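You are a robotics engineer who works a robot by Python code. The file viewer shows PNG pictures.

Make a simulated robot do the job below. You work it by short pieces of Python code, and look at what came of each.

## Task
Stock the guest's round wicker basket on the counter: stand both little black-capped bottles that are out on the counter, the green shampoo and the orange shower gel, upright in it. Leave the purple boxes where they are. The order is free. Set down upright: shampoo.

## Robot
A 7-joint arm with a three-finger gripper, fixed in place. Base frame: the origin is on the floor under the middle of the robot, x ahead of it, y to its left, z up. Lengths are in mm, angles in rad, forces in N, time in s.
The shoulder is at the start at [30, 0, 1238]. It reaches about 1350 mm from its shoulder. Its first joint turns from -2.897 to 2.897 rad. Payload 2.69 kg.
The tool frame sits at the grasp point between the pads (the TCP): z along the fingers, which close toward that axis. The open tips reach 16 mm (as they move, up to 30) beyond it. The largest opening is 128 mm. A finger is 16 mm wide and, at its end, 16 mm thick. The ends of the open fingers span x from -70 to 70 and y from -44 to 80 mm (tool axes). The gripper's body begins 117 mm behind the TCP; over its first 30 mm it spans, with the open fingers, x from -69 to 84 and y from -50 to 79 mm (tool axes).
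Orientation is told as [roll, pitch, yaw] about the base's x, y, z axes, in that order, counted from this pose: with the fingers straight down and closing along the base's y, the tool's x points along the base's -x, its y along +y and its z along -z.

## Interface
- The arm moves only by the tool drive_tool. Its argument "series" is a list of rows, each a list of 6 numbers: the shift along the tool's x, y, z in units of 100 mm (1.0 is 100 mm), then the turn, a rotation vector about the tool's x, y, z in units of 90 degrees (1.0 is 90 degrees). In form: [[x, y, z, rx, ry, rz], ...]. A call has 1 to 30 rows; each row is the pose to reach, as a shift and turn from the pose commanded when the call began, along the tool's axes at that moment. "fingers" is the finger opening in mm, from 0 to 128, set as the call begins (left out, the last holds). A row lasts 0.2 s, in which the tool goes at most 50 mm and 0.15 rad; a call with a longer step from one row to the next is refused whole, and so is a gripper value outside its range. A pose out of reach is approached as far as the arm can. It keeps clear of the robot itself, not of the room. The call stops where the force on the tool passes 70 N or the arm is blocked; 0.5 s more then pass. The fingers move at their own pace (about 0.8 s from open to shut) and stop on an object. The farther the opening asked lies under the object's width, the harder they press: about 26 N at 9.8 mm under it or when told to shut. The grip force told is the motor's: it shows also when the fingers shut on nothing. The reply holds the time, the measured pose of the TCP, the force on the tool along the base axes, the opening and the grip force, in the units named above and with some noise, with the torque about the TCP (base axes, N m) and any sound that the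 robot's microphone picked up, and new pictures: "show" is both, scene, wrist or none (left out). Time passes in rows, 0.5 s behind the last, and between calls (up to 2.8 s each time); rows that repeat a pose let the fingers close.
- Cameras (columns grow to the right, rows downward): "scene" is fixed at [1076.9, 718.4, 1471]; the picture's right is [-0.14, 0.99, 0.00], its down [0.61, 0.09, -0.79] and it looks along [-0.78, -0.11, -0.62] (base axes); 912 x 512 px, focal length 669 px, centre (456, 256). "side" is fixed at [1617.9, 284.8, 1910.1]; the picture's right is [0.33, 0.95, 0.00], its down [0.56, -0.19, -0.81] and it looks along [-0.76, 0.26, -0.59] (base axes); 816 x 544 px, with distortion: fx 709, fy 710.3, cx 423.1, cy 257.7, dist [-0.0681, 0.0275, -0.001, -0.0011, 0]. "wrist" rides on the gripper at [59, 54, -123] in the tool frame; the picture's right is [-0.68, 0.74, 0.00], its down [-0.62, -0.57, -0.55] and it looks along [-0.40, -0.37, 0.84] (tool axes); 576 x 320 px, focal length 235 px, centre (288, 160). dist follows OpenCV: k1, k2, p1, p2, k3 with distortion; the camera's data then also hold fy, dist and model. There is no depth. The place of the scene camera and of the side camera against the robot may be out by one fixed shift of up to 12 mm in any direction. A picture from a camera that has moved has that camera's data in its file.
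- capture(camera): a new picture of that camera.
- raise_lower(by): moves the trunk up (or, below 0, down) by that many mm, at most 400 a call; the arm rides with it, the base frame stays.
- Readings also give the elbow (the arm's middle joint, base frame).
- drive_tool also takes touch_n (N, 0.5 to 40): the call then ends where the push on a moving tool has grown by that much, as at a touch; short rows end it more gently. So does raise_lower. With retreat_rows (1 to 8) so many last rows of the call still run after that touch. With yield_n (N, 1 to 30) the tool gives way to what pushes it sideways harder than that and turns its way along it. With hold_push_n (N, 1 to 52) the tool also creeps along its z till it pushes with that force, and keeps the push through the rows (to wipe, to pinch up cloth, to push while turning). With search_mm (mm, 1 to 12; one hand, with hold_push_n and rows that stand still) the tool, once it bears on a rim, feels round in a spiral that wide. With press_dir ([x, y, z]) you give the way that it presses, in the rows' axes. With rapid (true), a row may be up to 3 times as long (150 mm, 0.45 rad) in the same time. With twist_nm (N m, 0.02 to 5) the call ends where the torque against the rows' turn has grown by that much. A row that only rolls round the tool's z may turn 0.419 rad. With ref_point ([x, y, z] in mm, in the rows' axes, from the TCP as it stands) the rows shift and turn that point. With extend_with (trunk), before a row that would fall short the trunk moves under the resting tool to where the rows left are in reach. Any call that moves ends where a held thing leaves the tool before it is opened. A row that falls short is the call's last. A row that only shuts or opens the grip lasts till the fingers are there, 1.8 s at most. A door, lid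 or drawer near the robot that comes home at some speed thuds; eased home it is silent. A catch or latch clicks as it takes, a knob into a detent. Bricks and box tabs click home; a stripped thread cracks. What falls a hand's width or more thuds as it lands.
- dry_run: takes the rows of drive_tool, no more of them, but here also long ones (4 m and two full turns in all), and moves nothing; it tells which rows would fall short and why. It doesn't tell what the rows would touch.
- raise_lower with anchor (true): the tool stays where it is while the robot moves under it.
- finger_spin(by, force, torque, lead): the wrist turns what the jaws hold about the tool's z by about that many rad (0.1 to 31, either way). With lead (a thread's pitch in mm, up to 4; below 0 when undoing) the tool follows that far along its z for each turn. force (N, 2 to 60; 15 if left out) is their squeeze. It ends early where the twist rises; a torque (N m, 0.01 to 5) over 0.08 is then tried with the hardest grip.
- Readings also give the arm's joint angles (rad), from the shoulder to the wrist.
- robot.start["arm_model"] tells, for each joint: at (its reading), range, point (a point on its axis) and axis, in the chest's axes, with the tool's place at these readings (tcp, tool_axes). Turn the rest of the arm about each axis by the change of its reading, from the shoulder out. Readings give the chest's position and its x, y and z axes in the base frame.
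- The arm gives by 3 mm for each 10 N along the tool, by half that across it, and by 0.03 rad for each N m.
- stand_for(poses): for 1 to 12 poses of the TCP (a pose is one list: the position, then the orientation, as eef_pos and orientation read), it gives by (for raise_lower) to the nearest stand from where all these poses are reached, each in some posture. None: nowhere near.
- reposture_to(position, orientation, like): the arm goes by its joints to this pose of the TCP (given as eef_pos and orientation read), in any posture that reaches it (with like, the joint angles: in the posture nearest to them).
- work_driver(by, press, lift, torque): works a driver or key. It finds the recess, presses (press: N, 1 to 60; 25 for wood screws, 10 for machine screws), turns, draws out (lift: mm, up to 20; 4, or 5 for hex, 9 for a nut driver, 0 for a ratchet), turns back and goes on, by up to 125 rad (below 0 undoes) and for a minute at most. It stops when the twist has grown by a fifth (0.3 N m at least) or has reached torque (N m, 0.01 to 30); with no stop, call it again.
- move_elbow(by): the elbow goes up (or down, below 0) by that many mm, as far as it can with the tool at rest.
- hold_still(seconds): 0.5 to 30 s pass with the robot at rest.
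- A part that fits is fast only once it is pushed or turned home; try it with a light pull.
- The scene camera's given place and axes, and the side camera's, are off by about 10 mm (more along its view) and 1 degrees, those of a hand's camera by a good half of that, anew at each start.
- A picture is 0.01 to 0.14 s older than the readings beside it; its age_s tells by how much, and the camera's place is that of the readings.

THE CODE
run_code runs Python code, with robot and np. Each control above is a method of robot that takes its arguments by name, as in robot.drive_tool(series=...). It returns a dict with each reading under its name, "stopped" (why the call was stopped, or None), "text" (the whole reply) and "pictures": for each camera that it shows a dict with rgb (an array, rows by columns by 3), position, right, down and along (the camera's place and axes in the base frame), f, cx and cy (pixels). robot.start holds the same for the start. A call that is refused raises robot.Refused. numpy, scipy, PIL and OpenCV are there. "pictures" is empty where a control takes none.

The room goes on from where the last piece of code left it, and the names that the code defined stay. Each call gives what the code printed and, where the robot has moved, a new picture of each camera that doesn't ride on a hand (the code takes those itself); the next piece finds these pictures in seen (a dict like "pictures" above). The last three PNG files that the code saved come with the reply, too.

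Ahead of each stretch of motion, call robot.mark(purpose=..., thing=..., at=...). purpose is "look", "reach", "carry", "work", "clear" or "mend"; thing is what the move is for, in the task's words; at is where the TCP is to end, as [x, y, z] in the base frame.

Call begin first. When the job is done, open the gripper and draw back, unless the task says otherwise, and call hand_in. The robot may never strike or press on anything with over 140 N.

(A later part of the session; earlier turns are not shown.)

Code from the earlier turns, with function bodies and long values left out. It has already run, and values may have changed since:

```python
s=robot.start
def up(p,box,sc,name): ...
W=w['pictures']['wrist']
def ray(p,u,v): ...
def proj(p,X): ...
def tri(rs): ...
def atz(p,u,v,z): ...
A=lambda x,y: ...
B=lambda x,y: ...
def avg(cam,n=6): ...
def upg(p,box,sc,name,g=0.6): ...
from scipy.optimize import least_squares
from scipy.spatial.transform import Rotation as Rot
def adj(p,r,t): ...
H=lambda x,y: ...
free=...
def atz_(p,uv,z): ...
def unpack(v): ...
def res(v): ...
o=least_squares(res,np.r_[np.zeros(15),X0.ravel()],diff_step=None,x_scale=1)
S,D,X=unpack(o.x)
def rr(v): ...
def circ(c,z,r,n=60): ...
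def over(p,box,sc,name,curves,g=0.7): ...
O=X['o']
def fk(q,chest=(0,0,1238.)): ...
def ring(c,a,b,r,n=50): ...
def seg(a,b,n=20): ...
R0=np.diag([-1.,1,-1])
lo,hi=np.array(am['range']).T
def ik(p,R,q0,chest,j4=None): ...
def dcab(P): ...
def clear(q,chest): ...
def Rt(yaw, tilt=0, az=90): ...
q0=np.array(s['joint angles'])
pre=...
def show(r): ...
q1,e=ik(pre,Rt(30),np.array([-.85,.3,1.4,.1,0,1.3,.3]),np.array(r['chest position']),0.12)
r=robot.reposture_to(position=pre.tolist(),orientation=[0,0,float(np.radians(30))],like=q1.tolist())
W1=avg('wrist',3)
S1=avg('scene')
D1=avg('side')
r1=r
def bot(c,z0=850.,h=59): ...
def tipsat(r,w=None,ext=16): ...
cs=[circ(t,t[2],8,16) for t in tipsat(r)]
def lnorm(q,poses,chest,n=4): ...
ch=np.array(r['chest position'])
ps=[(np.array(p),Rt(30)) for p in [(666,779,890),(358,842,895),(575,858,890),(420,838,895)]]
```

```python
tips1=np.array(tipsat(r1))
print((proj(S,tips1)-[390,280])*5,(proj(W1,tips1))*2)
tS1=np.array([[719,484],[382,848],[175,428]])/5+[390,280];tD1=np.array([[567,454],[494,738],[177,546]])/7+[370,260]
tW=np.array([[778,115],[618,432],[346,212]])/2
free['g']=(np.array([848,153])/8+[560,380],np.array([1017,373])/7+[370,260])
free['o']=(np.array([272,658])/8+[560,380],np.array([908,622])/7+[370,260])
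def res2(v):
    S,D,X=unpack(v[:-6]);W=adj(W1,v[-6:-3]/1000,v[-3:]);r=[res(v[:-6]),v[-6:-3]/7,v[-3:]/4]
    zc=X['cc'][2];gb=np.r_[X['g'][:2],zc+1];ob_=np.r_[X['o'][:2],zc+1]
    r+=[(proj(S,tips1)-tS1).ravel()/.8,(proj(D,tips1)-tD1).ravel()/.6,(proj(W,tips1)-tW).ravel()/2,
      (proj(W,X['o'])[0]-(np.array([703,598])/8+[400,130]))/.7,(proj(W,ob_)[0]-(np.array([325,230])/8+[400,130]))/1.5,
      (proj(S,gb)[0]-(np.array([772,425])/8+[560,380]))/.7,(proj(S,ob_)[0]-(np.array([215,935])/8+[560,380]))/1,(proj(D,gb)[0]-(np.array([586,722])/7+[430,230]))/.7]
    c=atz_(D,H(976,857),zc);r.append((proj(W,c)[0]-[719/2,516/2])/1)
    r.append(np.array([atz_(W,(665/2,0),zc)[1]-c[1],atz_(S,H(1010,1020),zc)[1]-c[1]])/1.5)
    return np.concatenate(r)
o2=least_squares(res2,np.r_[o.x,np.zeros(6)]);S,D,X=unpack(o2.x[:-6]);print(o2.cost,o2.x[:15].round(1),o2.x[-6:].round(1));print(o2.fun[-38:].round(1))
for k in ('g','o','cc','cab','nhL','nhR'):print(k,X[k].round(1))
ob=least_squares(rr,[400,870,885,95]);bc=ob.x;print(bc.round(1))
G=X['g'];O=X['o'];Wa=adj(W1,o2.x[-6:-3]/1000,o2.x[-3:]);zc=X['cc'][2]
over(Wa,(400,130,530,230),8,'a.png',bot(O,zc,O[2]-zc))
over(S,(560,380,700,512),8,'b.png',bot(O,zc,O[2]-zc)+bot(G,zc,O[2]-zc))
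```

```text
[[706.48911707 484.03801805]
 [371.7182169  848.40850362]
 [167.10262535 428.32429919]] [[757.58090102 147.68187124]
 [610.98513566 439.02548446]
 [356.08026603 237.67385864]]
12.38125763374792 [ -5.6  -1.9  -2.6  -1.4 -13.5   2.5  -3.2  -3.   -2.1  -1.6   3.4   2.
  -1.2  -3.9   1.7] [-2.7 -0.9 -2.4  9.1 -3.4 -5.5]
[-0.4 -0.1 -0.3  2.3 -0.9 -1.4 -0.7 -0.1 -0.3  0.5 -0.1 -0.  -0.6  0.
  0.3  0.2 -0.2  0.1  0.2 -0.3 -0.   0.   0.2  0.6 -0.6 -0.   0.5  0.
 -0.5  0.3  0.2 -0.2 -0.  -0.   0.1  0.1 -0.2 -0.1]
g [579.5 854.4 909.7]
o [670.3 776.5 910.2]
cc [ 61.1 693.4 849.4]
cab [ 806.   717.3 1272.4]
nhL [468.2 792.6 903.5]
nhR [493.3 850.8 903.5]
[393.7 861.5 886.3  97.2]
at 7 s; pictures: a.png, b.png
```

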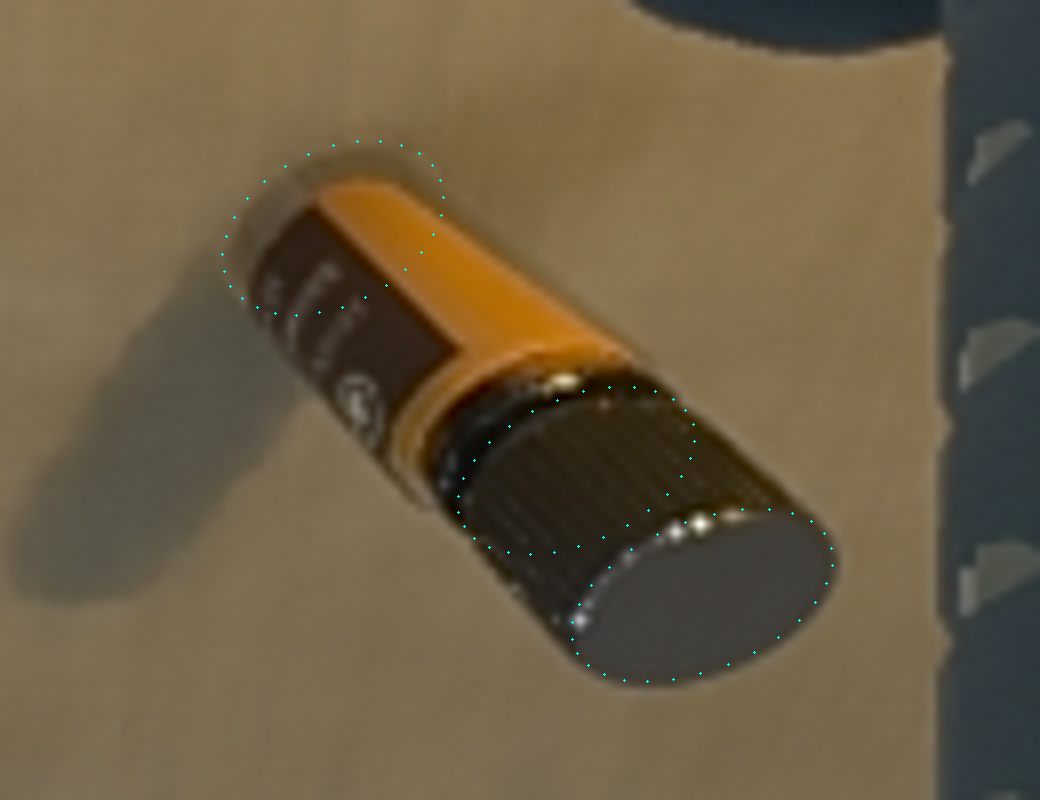

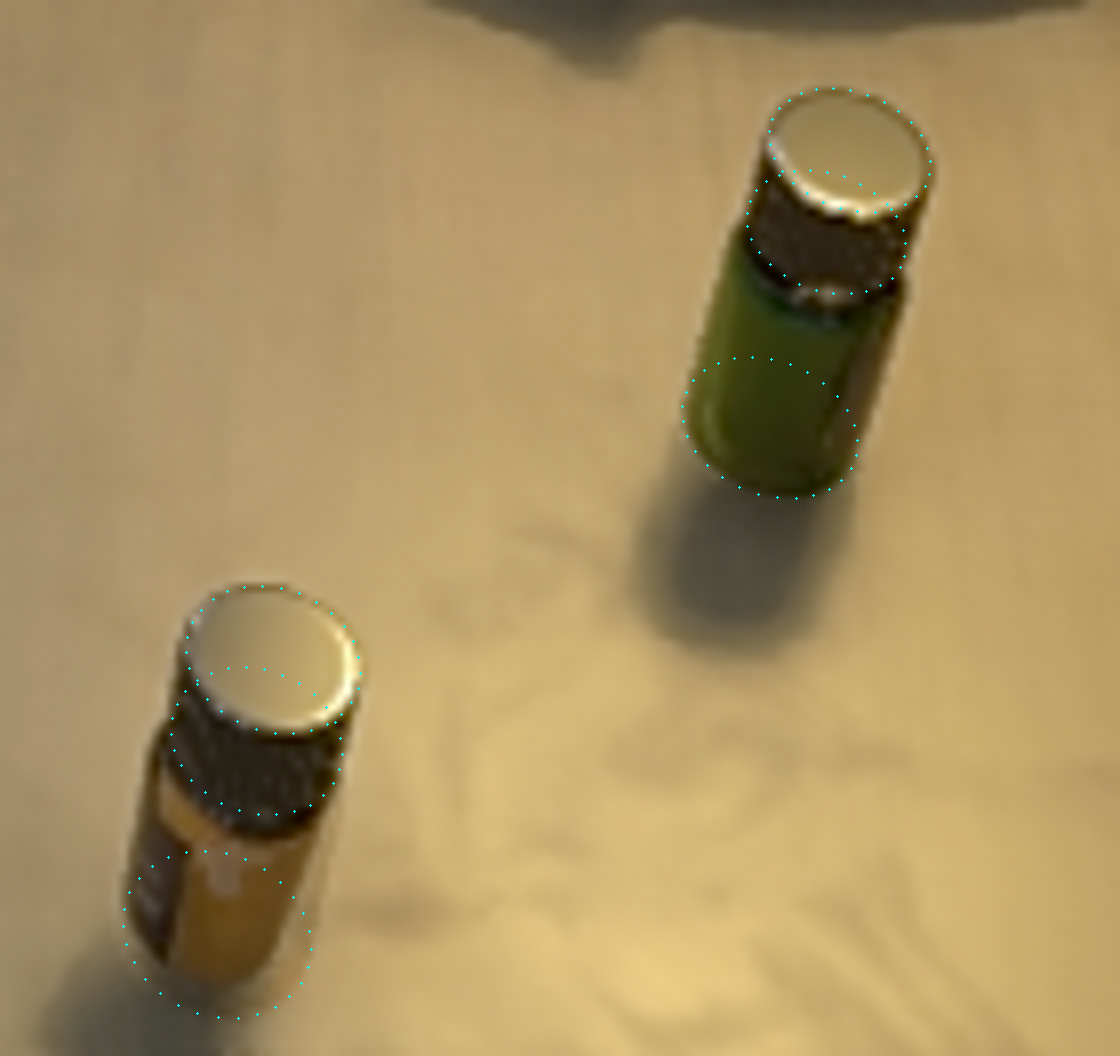

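```python
robot.mark(purpose='reach',thing='orange shower gel',at=[670.3,776.5,889])
r=robot.move_elbow(by=-85);show(r);print(r['text'])
cmd=[pre.copy(),Rt(30)]
def rows(poses,c=None):
    p0,Rc=c or cmd
    return [np.r_[Rc.T@(p-p0)/100,Rot.from_matrix(Rc.T@R).as_rotvec()/(np.pi/2)].tolist() for p,R in poses]
def meas(r):return [np.array(r['eef_pos']),Rot.from_euler('xyz',r['orientation']).as_matrix()@R0]
def go(poses,**kw):
    global cmd,r
    r=robot.drive_tool(series=rows(poses),**kw)
    cmd=[np.array(poses[-1][0],float),poses[-1][1]] if not r['stopped'] else meas(r)
    show(r);return r
def ease(n):
    u=np.arange(1,n+1)/n;return u*u*(3-2*u)
def sim(poses):
    ch=np.array(r['chest position'])
    for (p,R),q in zip(poses,lnorm(r['joint angles'],poses,ch)):print(p.round(),q.round(2),*clear(q,ch))
gO=np.array([O[0],O[1],889.])
ps=[(pre+(gO-pre)*np.array([u,u,min(1,u*1.3)]),Rt(30)) for u in ease(9)]
sim(ps)
```

```text
{'stopped': None, 'time': 8.3, 'eef_pos': [591.9, 650.0, 913.4], 'orientation': [0.001, -0.006, 0.522], 'wrist_force': [0.4, 1.0, 0.1], 'wrist_torque': [0.0, 0.02, 0.0], 'gripper_width': 127.9, 'grasp_force': 0.0, 'joint angles': [-0.859, 0.291, 1.361, 0.11, 0.0, 1.374, 0.337], 'chest position': [-0.3, -0.1, 1050.4]}
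clear (np.float64(48.2), np.float64(11.0)) []
time: 8.3
eef_pos: [591.9, 650.0, 913.4]
orientation: [0.001, -0.006, 0.522]
wrist_force: [0.4, 1.0, 0.1]
wrist_torque: [0.0, 0.02, 0.0]
gripper_width: 127.9
grasp_force: 0.0
joint angles: [-0.859, 0.291, 1.361, 0.11, 0.0, 1.374, 0.337]
elbow: [260.7, 266.2, 1249.5]
trunk travel left (down, up): [2.0, 352.0]
chest position: [-0.3, -0.1, 1050.4]
chest axes: [[1.0, 0.0, 0.0], [0.0, 1.0, -0.0001], [0.0, 0.0001, 1.0]]
[595. 654. 914.] [-0.86  0.32  1.34  0.1   0.    1.38  0.33] 46.7 10.8
[602. 666. 911.] [-0.86  0.37  1.29  0.09  0.    1.39  0.34] 44.0 10.3
[612. 683. 906.] [-0.86  0.45  1.23  0.07  0.    1.4   0.34] 44.1 9.6
[625. 703. 901.] [-0.87  0.54  1.14  0.04  0.    1.42  0.34] 48.2 8.6
[638. 724. 895.] [-0.87  0.64  1.03  0.03  0.    1.44  0.35] 51.4 7.7
[650. 744. 890.] [-0.88  0.75  0.91  0.03  0.    1.45  0.35] 54.6 6.8
[660. 761. 889.] [-0.88  0.84  0.79  0.03  0.    1.47  0.35] 55.2 5.5
[668. 772. 889.] [-0.88  0.91  0.7   0.03  0.    1.49  0.36] 56.3 4.4
[670. 777. 889.] [-0.88  0.94  0.67  0.03  0.    1.5   0.36] 57.1 4.0
at 8 s; pictures: scene, side
```

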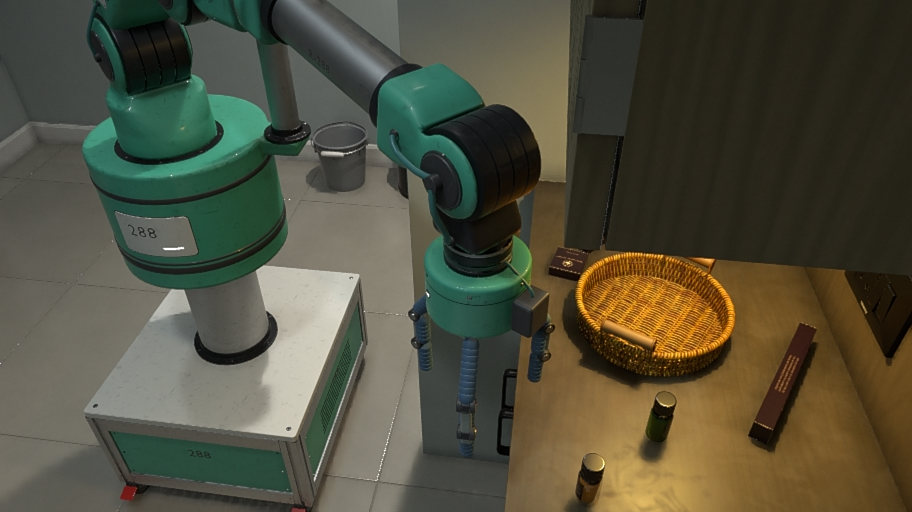

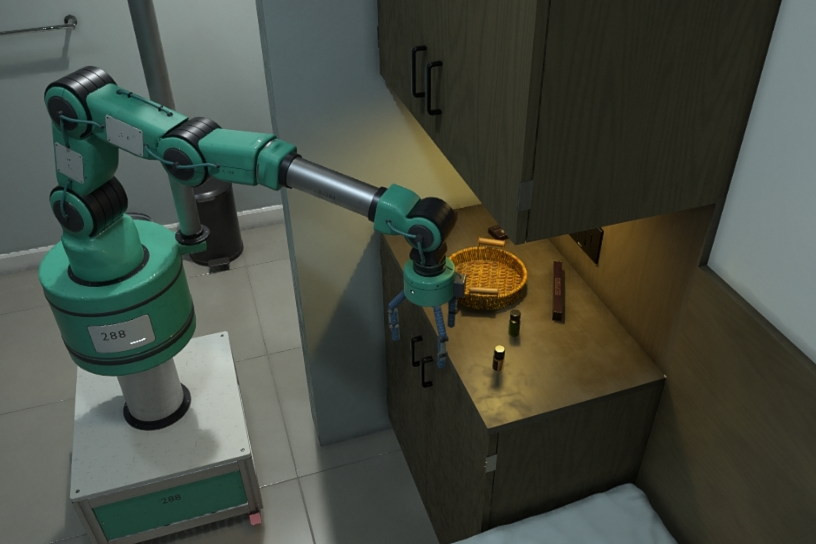

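```python
go(ps,fingers=64)
def wadj(p,r):
    R=meas(r)[1];Q=R@meas(r1)[1].T
    return adj(p,Q@o2.x[-6:-3]/1000,Q@o2.x[-3:])
def look(cs=[],sb=(480,250,780,512),db=(400,200,580,400)):
    global W,Sx,Dx
    W=wadj(avg('wrist',3),r);Sx=dict(S,rgb=avg('scene',3)['rgb']);Dx=dict(D,rgb=avg('side',3)['rgb'])
    over(W,(0,0,576,320),2,'a.png',cs);over(Sx,sb,4,'b.png',cs);over(Dx,db,5,'c.png',cs)
look(bot(r['eef_pos'],zc,60.5))
```

```text
{'stopped': None, 'time': 11.1, 'eef_pos': [670.2, 777.5, 889.6], 'orientation': [0.0, 0.001, 0.52], 'wrist_force': [-0.5, 0.8, 0.9], 'wrist_torque': [-0.01, 0.03, -0.01], 'gripper_width': 64.4, 'grasp_force': 0.1, 'joint angles': [-0.883, 0.937, 0.675, 0.021, 0.0, 1.506, 0.363], 'chest position': [-0.2, 0.0, 1050.3]}
clear (np.float64(56.0), np.float64(3.6)) []
at 11 s; pictures: scene, side, a.png, b.png, c.png
```

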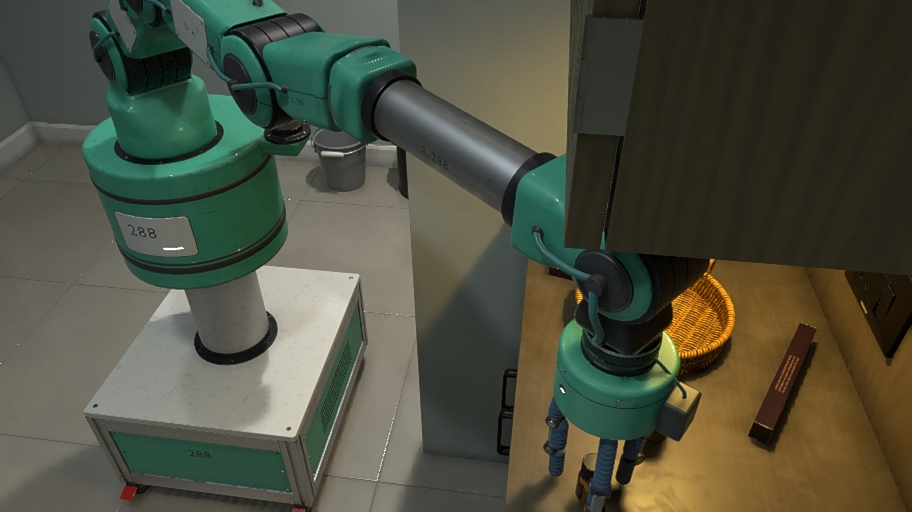

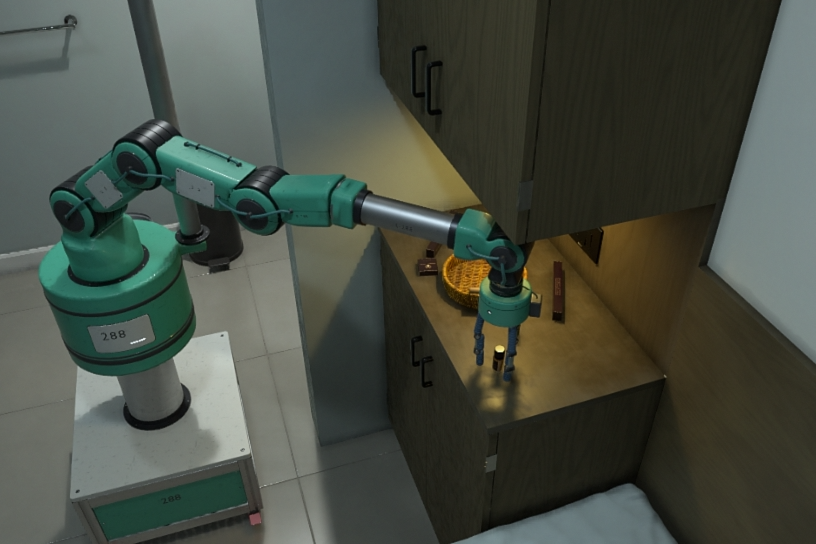

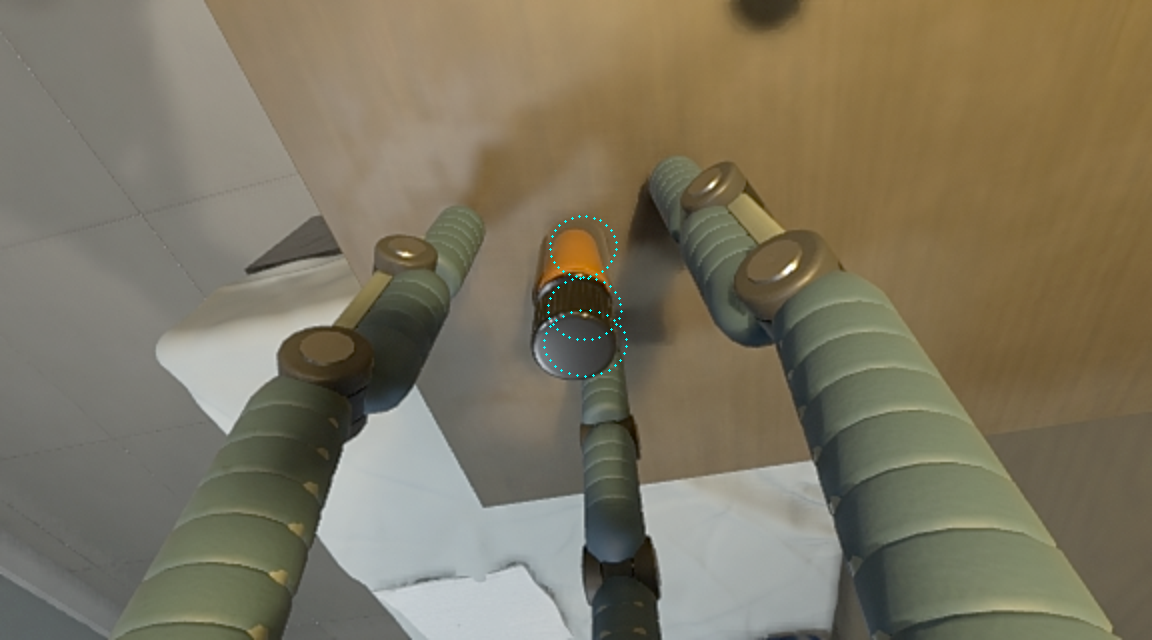

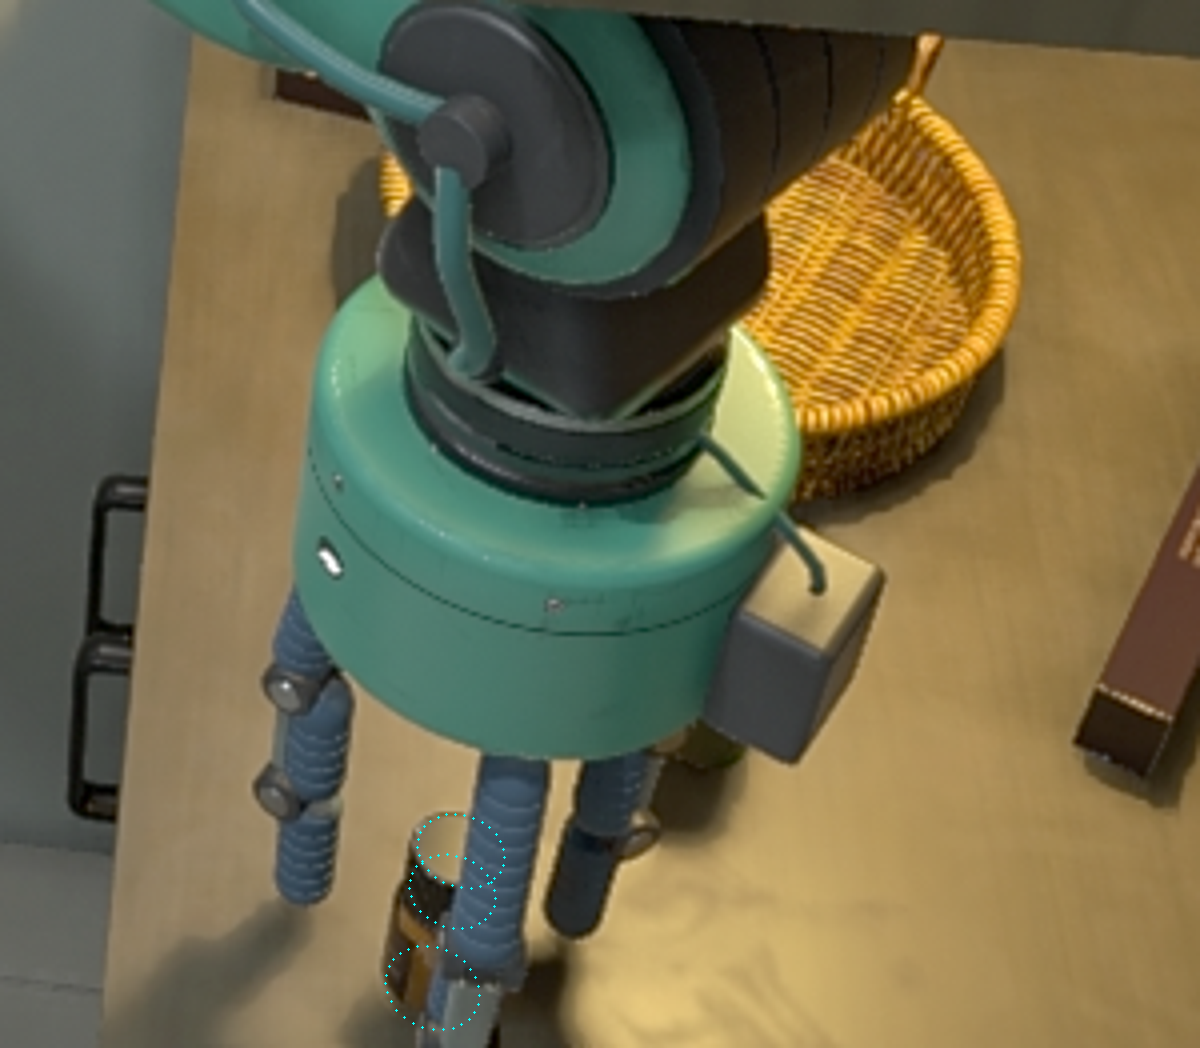

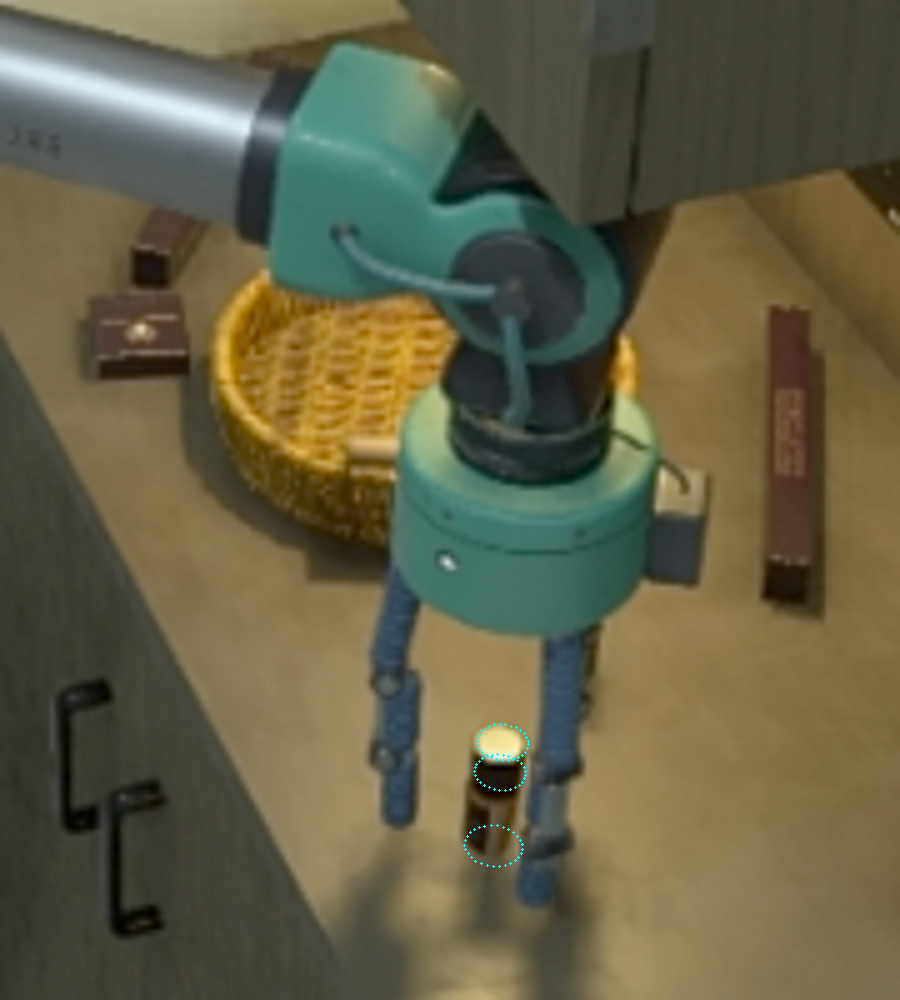

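```python
print(atz(W,574/2,346/2,910))
g2=cmd[0]+[-0.2,-2,0]
go([(g2,Rt(30))]*2,fingers=15)
from scipy.interpolate import PchipInterpolator,CubicSpline
def path(keys,ts,az=80):
    f=PchipInterpolator(ts,np.array(keys,float));return [(k[:3],Rt(30,k[3],az)) for k in f(np.arange(1,ts[-1]+1))]
def dseg(P,a,b):
    u=np.clip((P-a)@(b-a)/((b-a)@(b-a)),0,1);return np.linalg.norm(P-a-u[:,None]*(b-a),axis=1)
def handpts(p,R,w,held):
    L=[]
    for a in np.radians([90,210,330]):
        e=np.array([np.cos(a),np.sin(a)])
        for z in np.linspace(30,0,6):L.append(circ(e*(w/2+8),z,8,12))
        for z in np.linspace(2,-60,8):L.append(circ(e*(w/2+11),z,11.5,12))
    if held:L+=[circ([0,0],z,12,12) for z in(40,35,30)]
    return np.vstack(L)@R.T+p
def dcyl(P,c,top):
    a=np.hypot(*(P[:,:2]-c[:2]).T)-12;b=P[:,2]-top
    return np.where((a>0)&(b>0),np.hypot(a,b),np.maximum(a,b)).min()
def check(poses,w,held,others):
    ch=np.array(r['chest position']);prev=cmd
    for (p,R),q in zip(poses,lnorm(r['joint angles'],poses,ch)):
        rv=Rot.from_matrix(R@prev[1].T).as_rotvec()
        Pp=np.vstack([handpts(prev[0]+(p-prev[0])*u,Rot.from_rotvec(rv*u).as_matrix()@prev[1],w,held) for u in(.33,.66,1)])
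        rad=np.hypot(*(Pp[:,:2]-bc[:2]).T)
        rim=(np.hypot(rad-bc[3],np.maximum(Pp[:,2]-bc[2],0))-5).min();hd=dseg(Pp,X['nhL'],X['nhR']).min()-7
        print(p.round(),'step %.0f %.2f'%(np.linalg.norm(p-prev[0]),np.linalg.norm(rv)),'j',q[1:6].round(2),'cab %.0f rim %.0f handle %.0f low %.0f'%(clear(q,ch)[0],rim,hd,Pp[:,2].min()),[round(dcyl(Pp,c,t)) for c,t in others]);prev=(p,R)
PA=np.array([360,840.])
ps=path([[*cmd[0],0],[666,773,908,3],[590,762,945,15],[480,760,958,22],[405,795,950,23],[366,833,920,12],[*PA,902,0]],[0,2,5,8,11,14,17])
check(ps,24,True,[(G,910)])
print(robot.dry_run(series=rows(ps))['text'])
look(bot(r['eef_pos'],zc,60.5))
```

```text
[669.9 774.7 910. ]
{'stopped': None, 'time': 12.2, 'eef_pos': [670.5, 775.1, 886.4], 'orientation': [0.002, 0.001, 0.52], 'wrist_force': [0.8, -0.2, 0.9], 'wrist_torque': [0.0, -0.02, 0.0], 'gripper_width': 24.4, 'grasp_force': 23.5, 'joint angles': [-0.881, 0.93, 0.686, 0.023, 0.0, 1.503, 0.361], 'chest position': [-0.2, 0.0, 1050.3]}
clear (np.float64(58.0), np.float64(3.9)) []
[669. 774. 898.] step 9 0.02 j [0.89 0.71 0.03 0.01 1.48] cab 48 rim 159 handle 156 low 852 [75]
[666. 773. 908.] step 11 0.03 j [0.83 0.77 0.03 0.03 1.45] cab 38 rim 158 handle 153 low 861 [73]
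[651. 770. 921.] step 20 0.06 j [0.71 0.92 0.04 0.06 1.38] cab 26 rim 147 handle 142 low 872 [66]
[622. 765. 935.] step 33 0.08 j [0.52 1.11 0.06 0.1  1.28] cab 16 rim 124 handle 120 low 884 [55]
[590. 762. 945.] step 34 0.07 j [0.37 1.26 0.09 0.13 1.19] cab 10 rim 98 handle 93 low 897 [50]
[555. 761. 951.] step 36 0.05 j [0.24 1.38 0.12 0.16 1.12] cab 13 rim 72 handle 64 low 905 [51]
[515. 760. 956.] step 40 0.05 j [0.11 1.5  0.16 0.17 1.06] cab 20 rim 50 handle 35 low 911 [66]
[480. 760. 958.] step 35 0.02 j [0.01 1.57 0.18 0.18 1.02] cab 25 rim 34 handle 16 low 915 [83]
[451. 766. 957.] step 30 0.01 j [-0.03  1.61  0.2   0.17  1.  ] cab 25 rim 25 handle 13 low 915 [102]
[425. 781. 954.] step 29 0.01 j [-0.04  1.62  0.2   0.15  0.98] cab 20 rim 23 handle 14 low 913 [118]
[405. 795. 950.] step 25 0.00 j [-0.02  1.62  0.2   0.14  0.97] cab 18 rim 24 handle 23 low 909 [132]
[388. 809. 942.] step 24 0.03 j [0.03 1.57 0.19 0.12 1.  ] cab 21 rim 28 handle 39 low 901 [145]
[374. 824. 930.] step 24 0.08 j [0.13 1.49 0.17 0.08 1.07] cab 20 rim 31 handle 56 low 889 [157]
[366. 833. 920.] step 16 0.08 j [0.23 1.4  0.15 0.05 1.15] cab 19 rim 30 handle 67 low 878 [165]
[363. 837. 913.] step 9 0.07 j [0.3  1.33 0.14 0.03 1.22] cab 22 rim 27 handle 73 low 872 [169]
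[361. 839. 907.] step 7 0.07 j [0.38 1.25 0.13 0.02 1.3 ] cab 27 rim 25 handle 76 low 866 [172]
[360. 840. 902.] step 5 0.07 j [0.46 1.18 0.12 0.   1.38] cab 29 rim 23 handle 78 low 862 [173]
every row is in reach
at 12 s; pictures: scene, side, a.png, b.png, c.png
```

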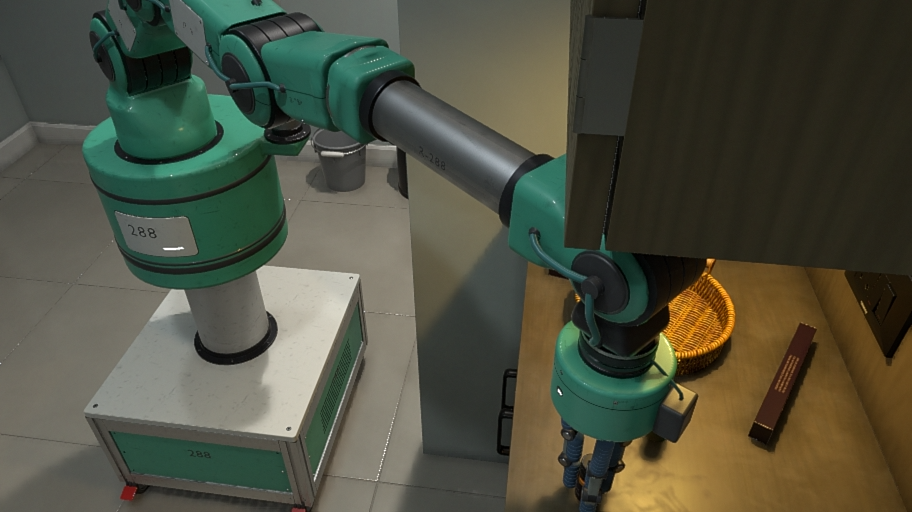

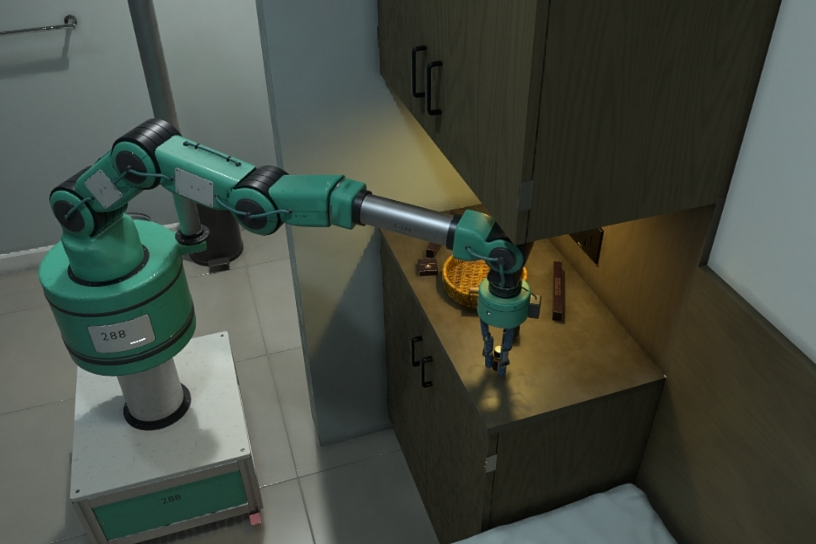

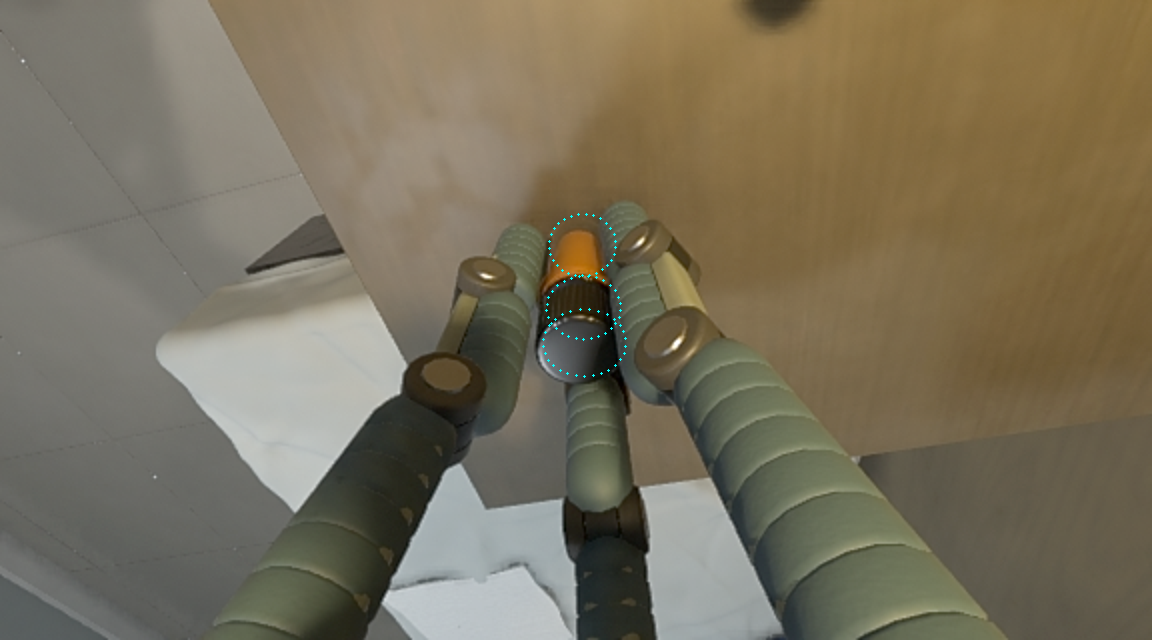

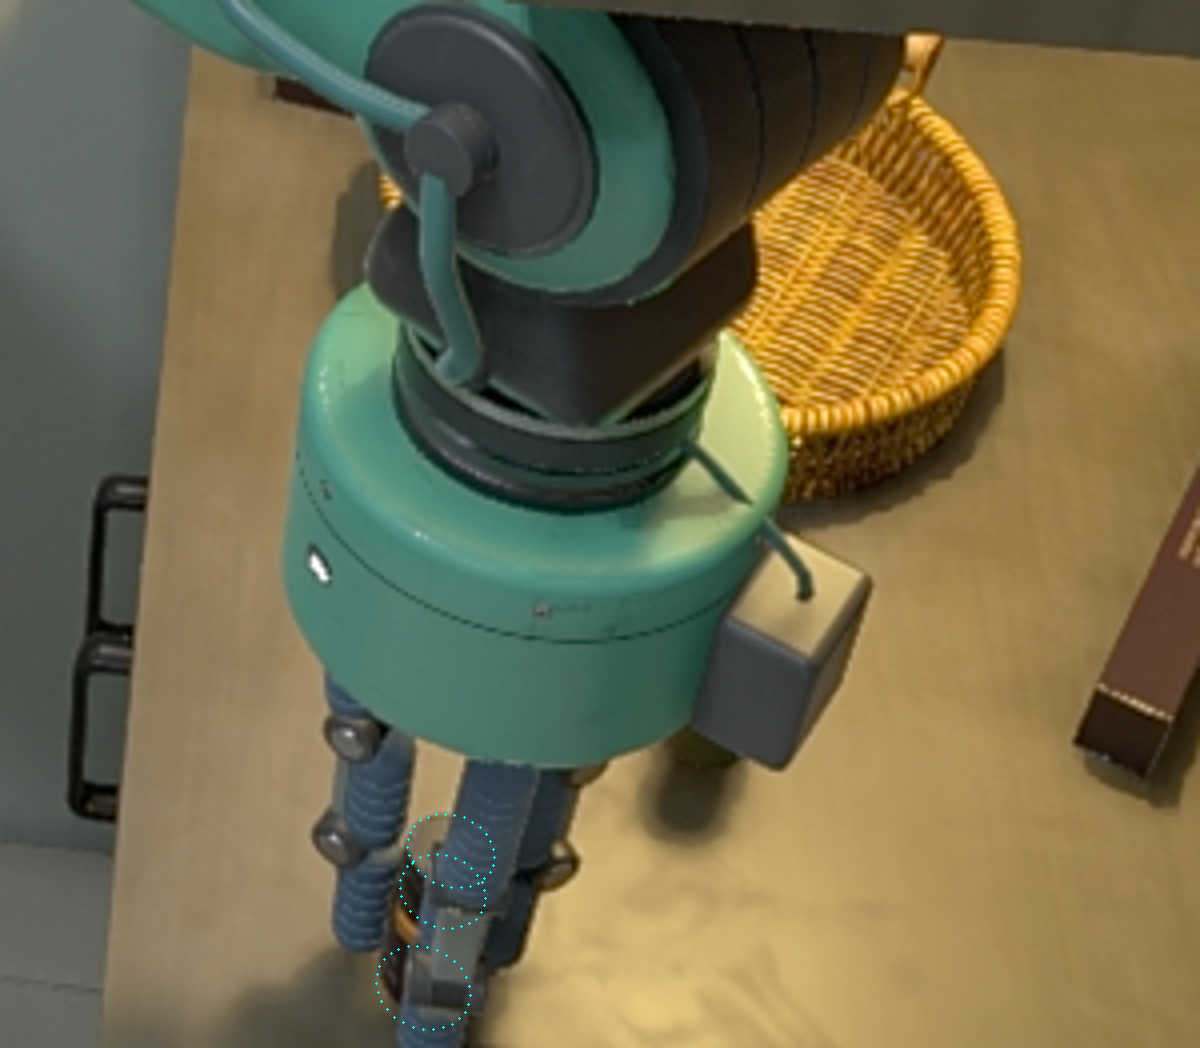

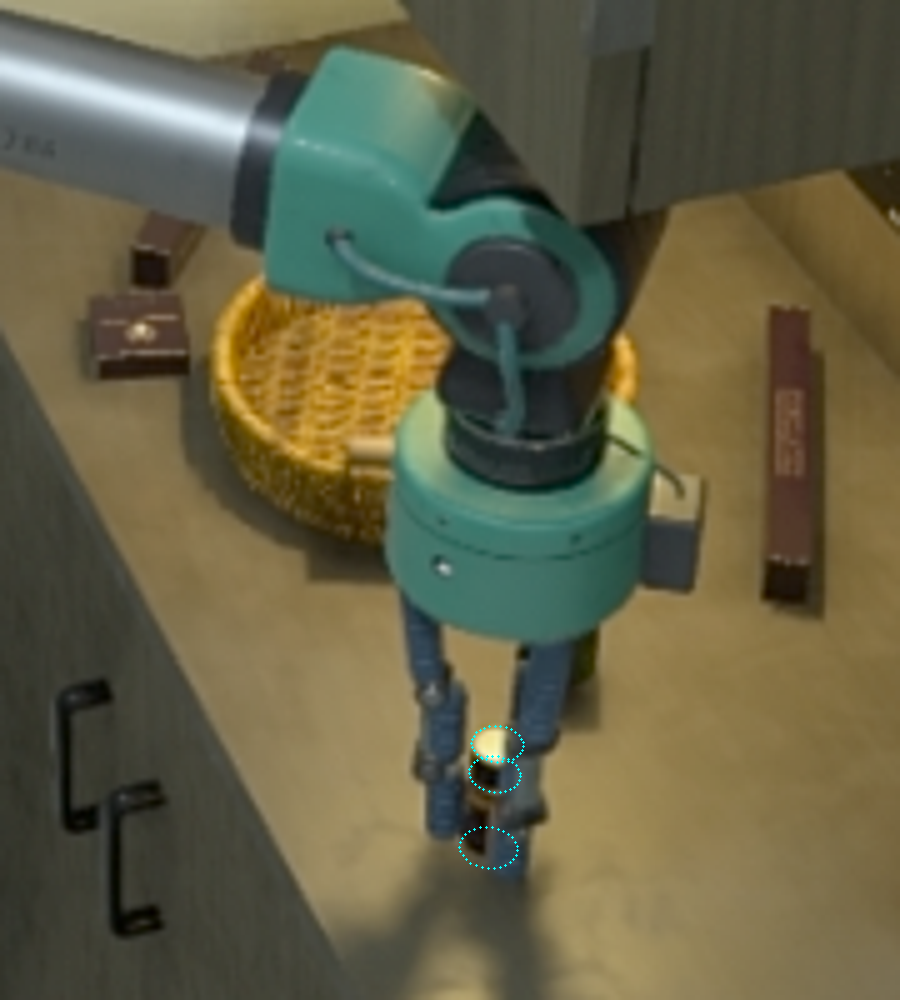

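```python
ps=path([[*cmd[0],0],[666,773,904,2],[595,755,924,13],[485,746,950,19.5],[400,788,947,22.5],[366,831,915,13],[*PA,900,0]],[0,2,5,8,11,14,17],az=85)
check(ps,24,True,[(G,910)])
print(robot.dry_run(series=rows(ps))['text'])
```

```text
[669. 774. 897.] step 8 0.01 j [0.91 0.7  0.03 0.01 1.49] cab 49 rim 159 handle 156 low 851 [75]
[666. 773. 904.] step 8 0.02 j [0.86 0.75 0.03 0.02 1.47] cab 42 rim 157 handle 153 low 859 [73]
[652. 769. 911.] step 16 0.05 j [0.74 0.88 0.04 0.05 1.4 ] cab 35 rim 146 handle 142 low 866 [67]
[625. 761. 917.] step 29 0.08 j [0.56 1.08 0.07 0.1  1.3 ] cab 32 rim 125 handle 121 low 872 [58]
[595. 755. 924.] step 32 0.07 j [0.41 1.24 0.09 0.13 1.22] cab 28 rim 100 handle 97 low 878 [56]
[561. 751. 934.] step 36 0.05 j [0.28 1.36 0.13 0.16 1.16] cab 25 rim 73 handle 69 low 886 [57]
[521. 747. 945.] step 41 0.04 j [0.14 1.47 0.16 0.18 1.11] cab 26 rim 51 handle 37 low 896 [70]
[485. 746. 950.] step 37 0.03 j [0.04 1.55 0.2  0.19 1.07] cab 30 rim 35 handle 22 low 905 [91]
[452. 754. 950.] step 34 0.02 j [-0.03  1.6   0.21  0.19  1.03] cab 32 rim 22 handle 14 low 908 [109]
[422. 771. 949.] step 35 0.02 j [-0.05  1.62  0.22  0.19  1.  ] cab 26 rim 16 handle 16 low 907 [125]
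[400. 788. 947.] step 28 0.01 j [-0.03  1.62  0.22  0.18  0.98] cab 22 rim 19 handle 24 low 906 [139]
[385. 804. 939.] step 24 0.03 j [0.02 1.58 0.2  0.15 1.  ] cab 22 rim 21 handle 41 low 898 [151]
[373. 821. 926.] step 24 0.07 j [0.12 1.5  0.18 0.11 1.06] cab 25 rim 25 handle 56 low 884 [160]
[366. 831. 915.] step 16 0.07 j [0.21 1.42 0.16 0.08 1.13] cab 25 rim 25 handle 65 low 873 [165]
[363. 836. 909.] step 8 0.07 j [0.29 1.35 0.15 0.05 1.2 ] cab 25 rim 24 handle 72 low 867 [169]
[361. 839. 903.] step 7 0.08 j [0.37 1.26 0.14 0.03 1.28] cab 29 rim 23 handle 75 low 863 [172]
[360. 840. 900.] step 4 0.08 j [0.46 1.17 0.13 0.   1.38] cab 30 rim 22 handle 78 low 860 [173]
every row is in reach
at 12 s; pictures: scene, side
```

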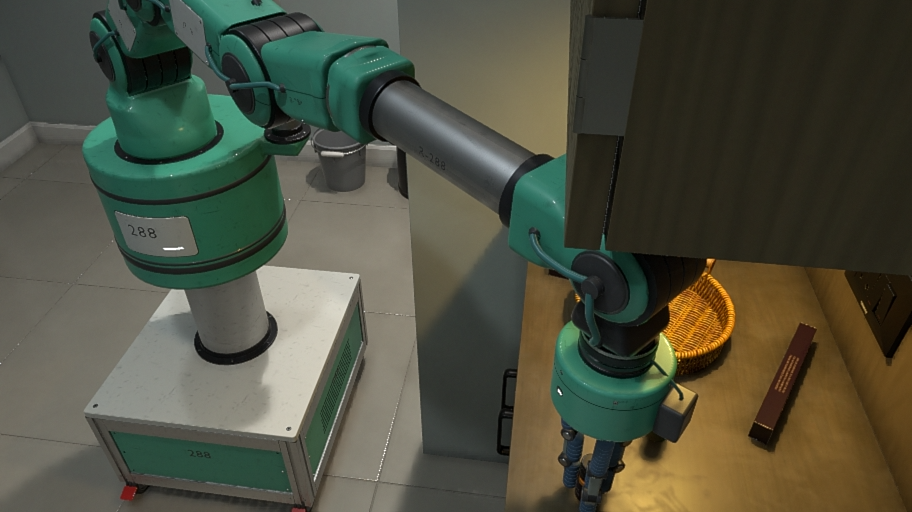

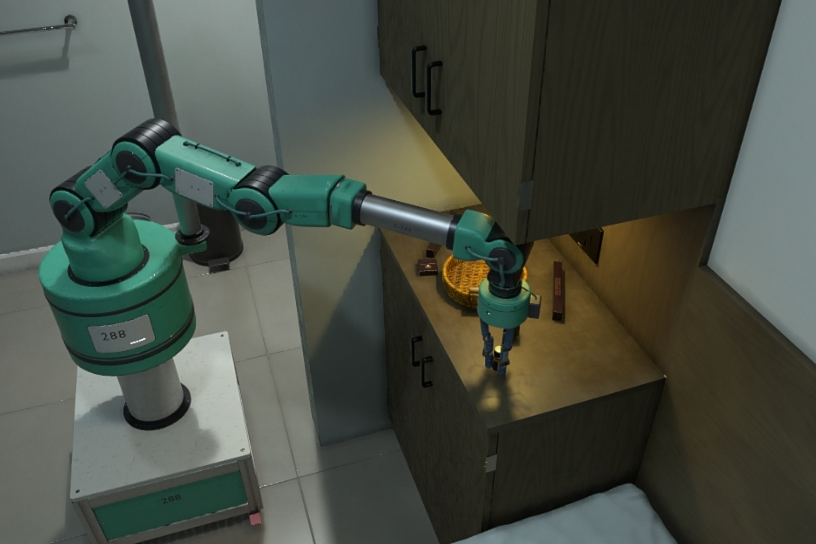

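```python
robot.mark(purpose='carry',thing='orange shower gel',at=[360,840,892])
ps=path([[*cmd[0],0],[666,773,904,2],[595,755,924,13],[485,745,951,19.5],[400,787,948,22.5],[366,831,916,13],[*PA,902,0]],[0,2,6,10,14,18,21],az=85)
go(ps)
look(bot(r['eef_pos'],r['eef_pos'][2]-37.5,60.5),sb=(480,150,780,412),db=(400,160,580,360))
```

```text
{'stopped': None, 'time': 17.4, 'eef_pos': [359.9, 838.8, 900.8], 'orientation': [0.005, -0.001, 0.521], 'wrist_force': [-0.3, 0.5, -0.6], 'wrist_torque': [0.01, -0.02, -0.02], 'gripper_width': 24.4, 'grasp_force': 22.3, 'joint angles': [-1.196, 0.447, 1.129, 0.225, 0.002, 1.339, 0.675], 'chest position': [-0.2, 0.0, 1050.3]}
clear (np.float64(25.6), np.float64(13.2)) []
at 17 s; pictures: scene, side, a.png, b.png, c.png
```

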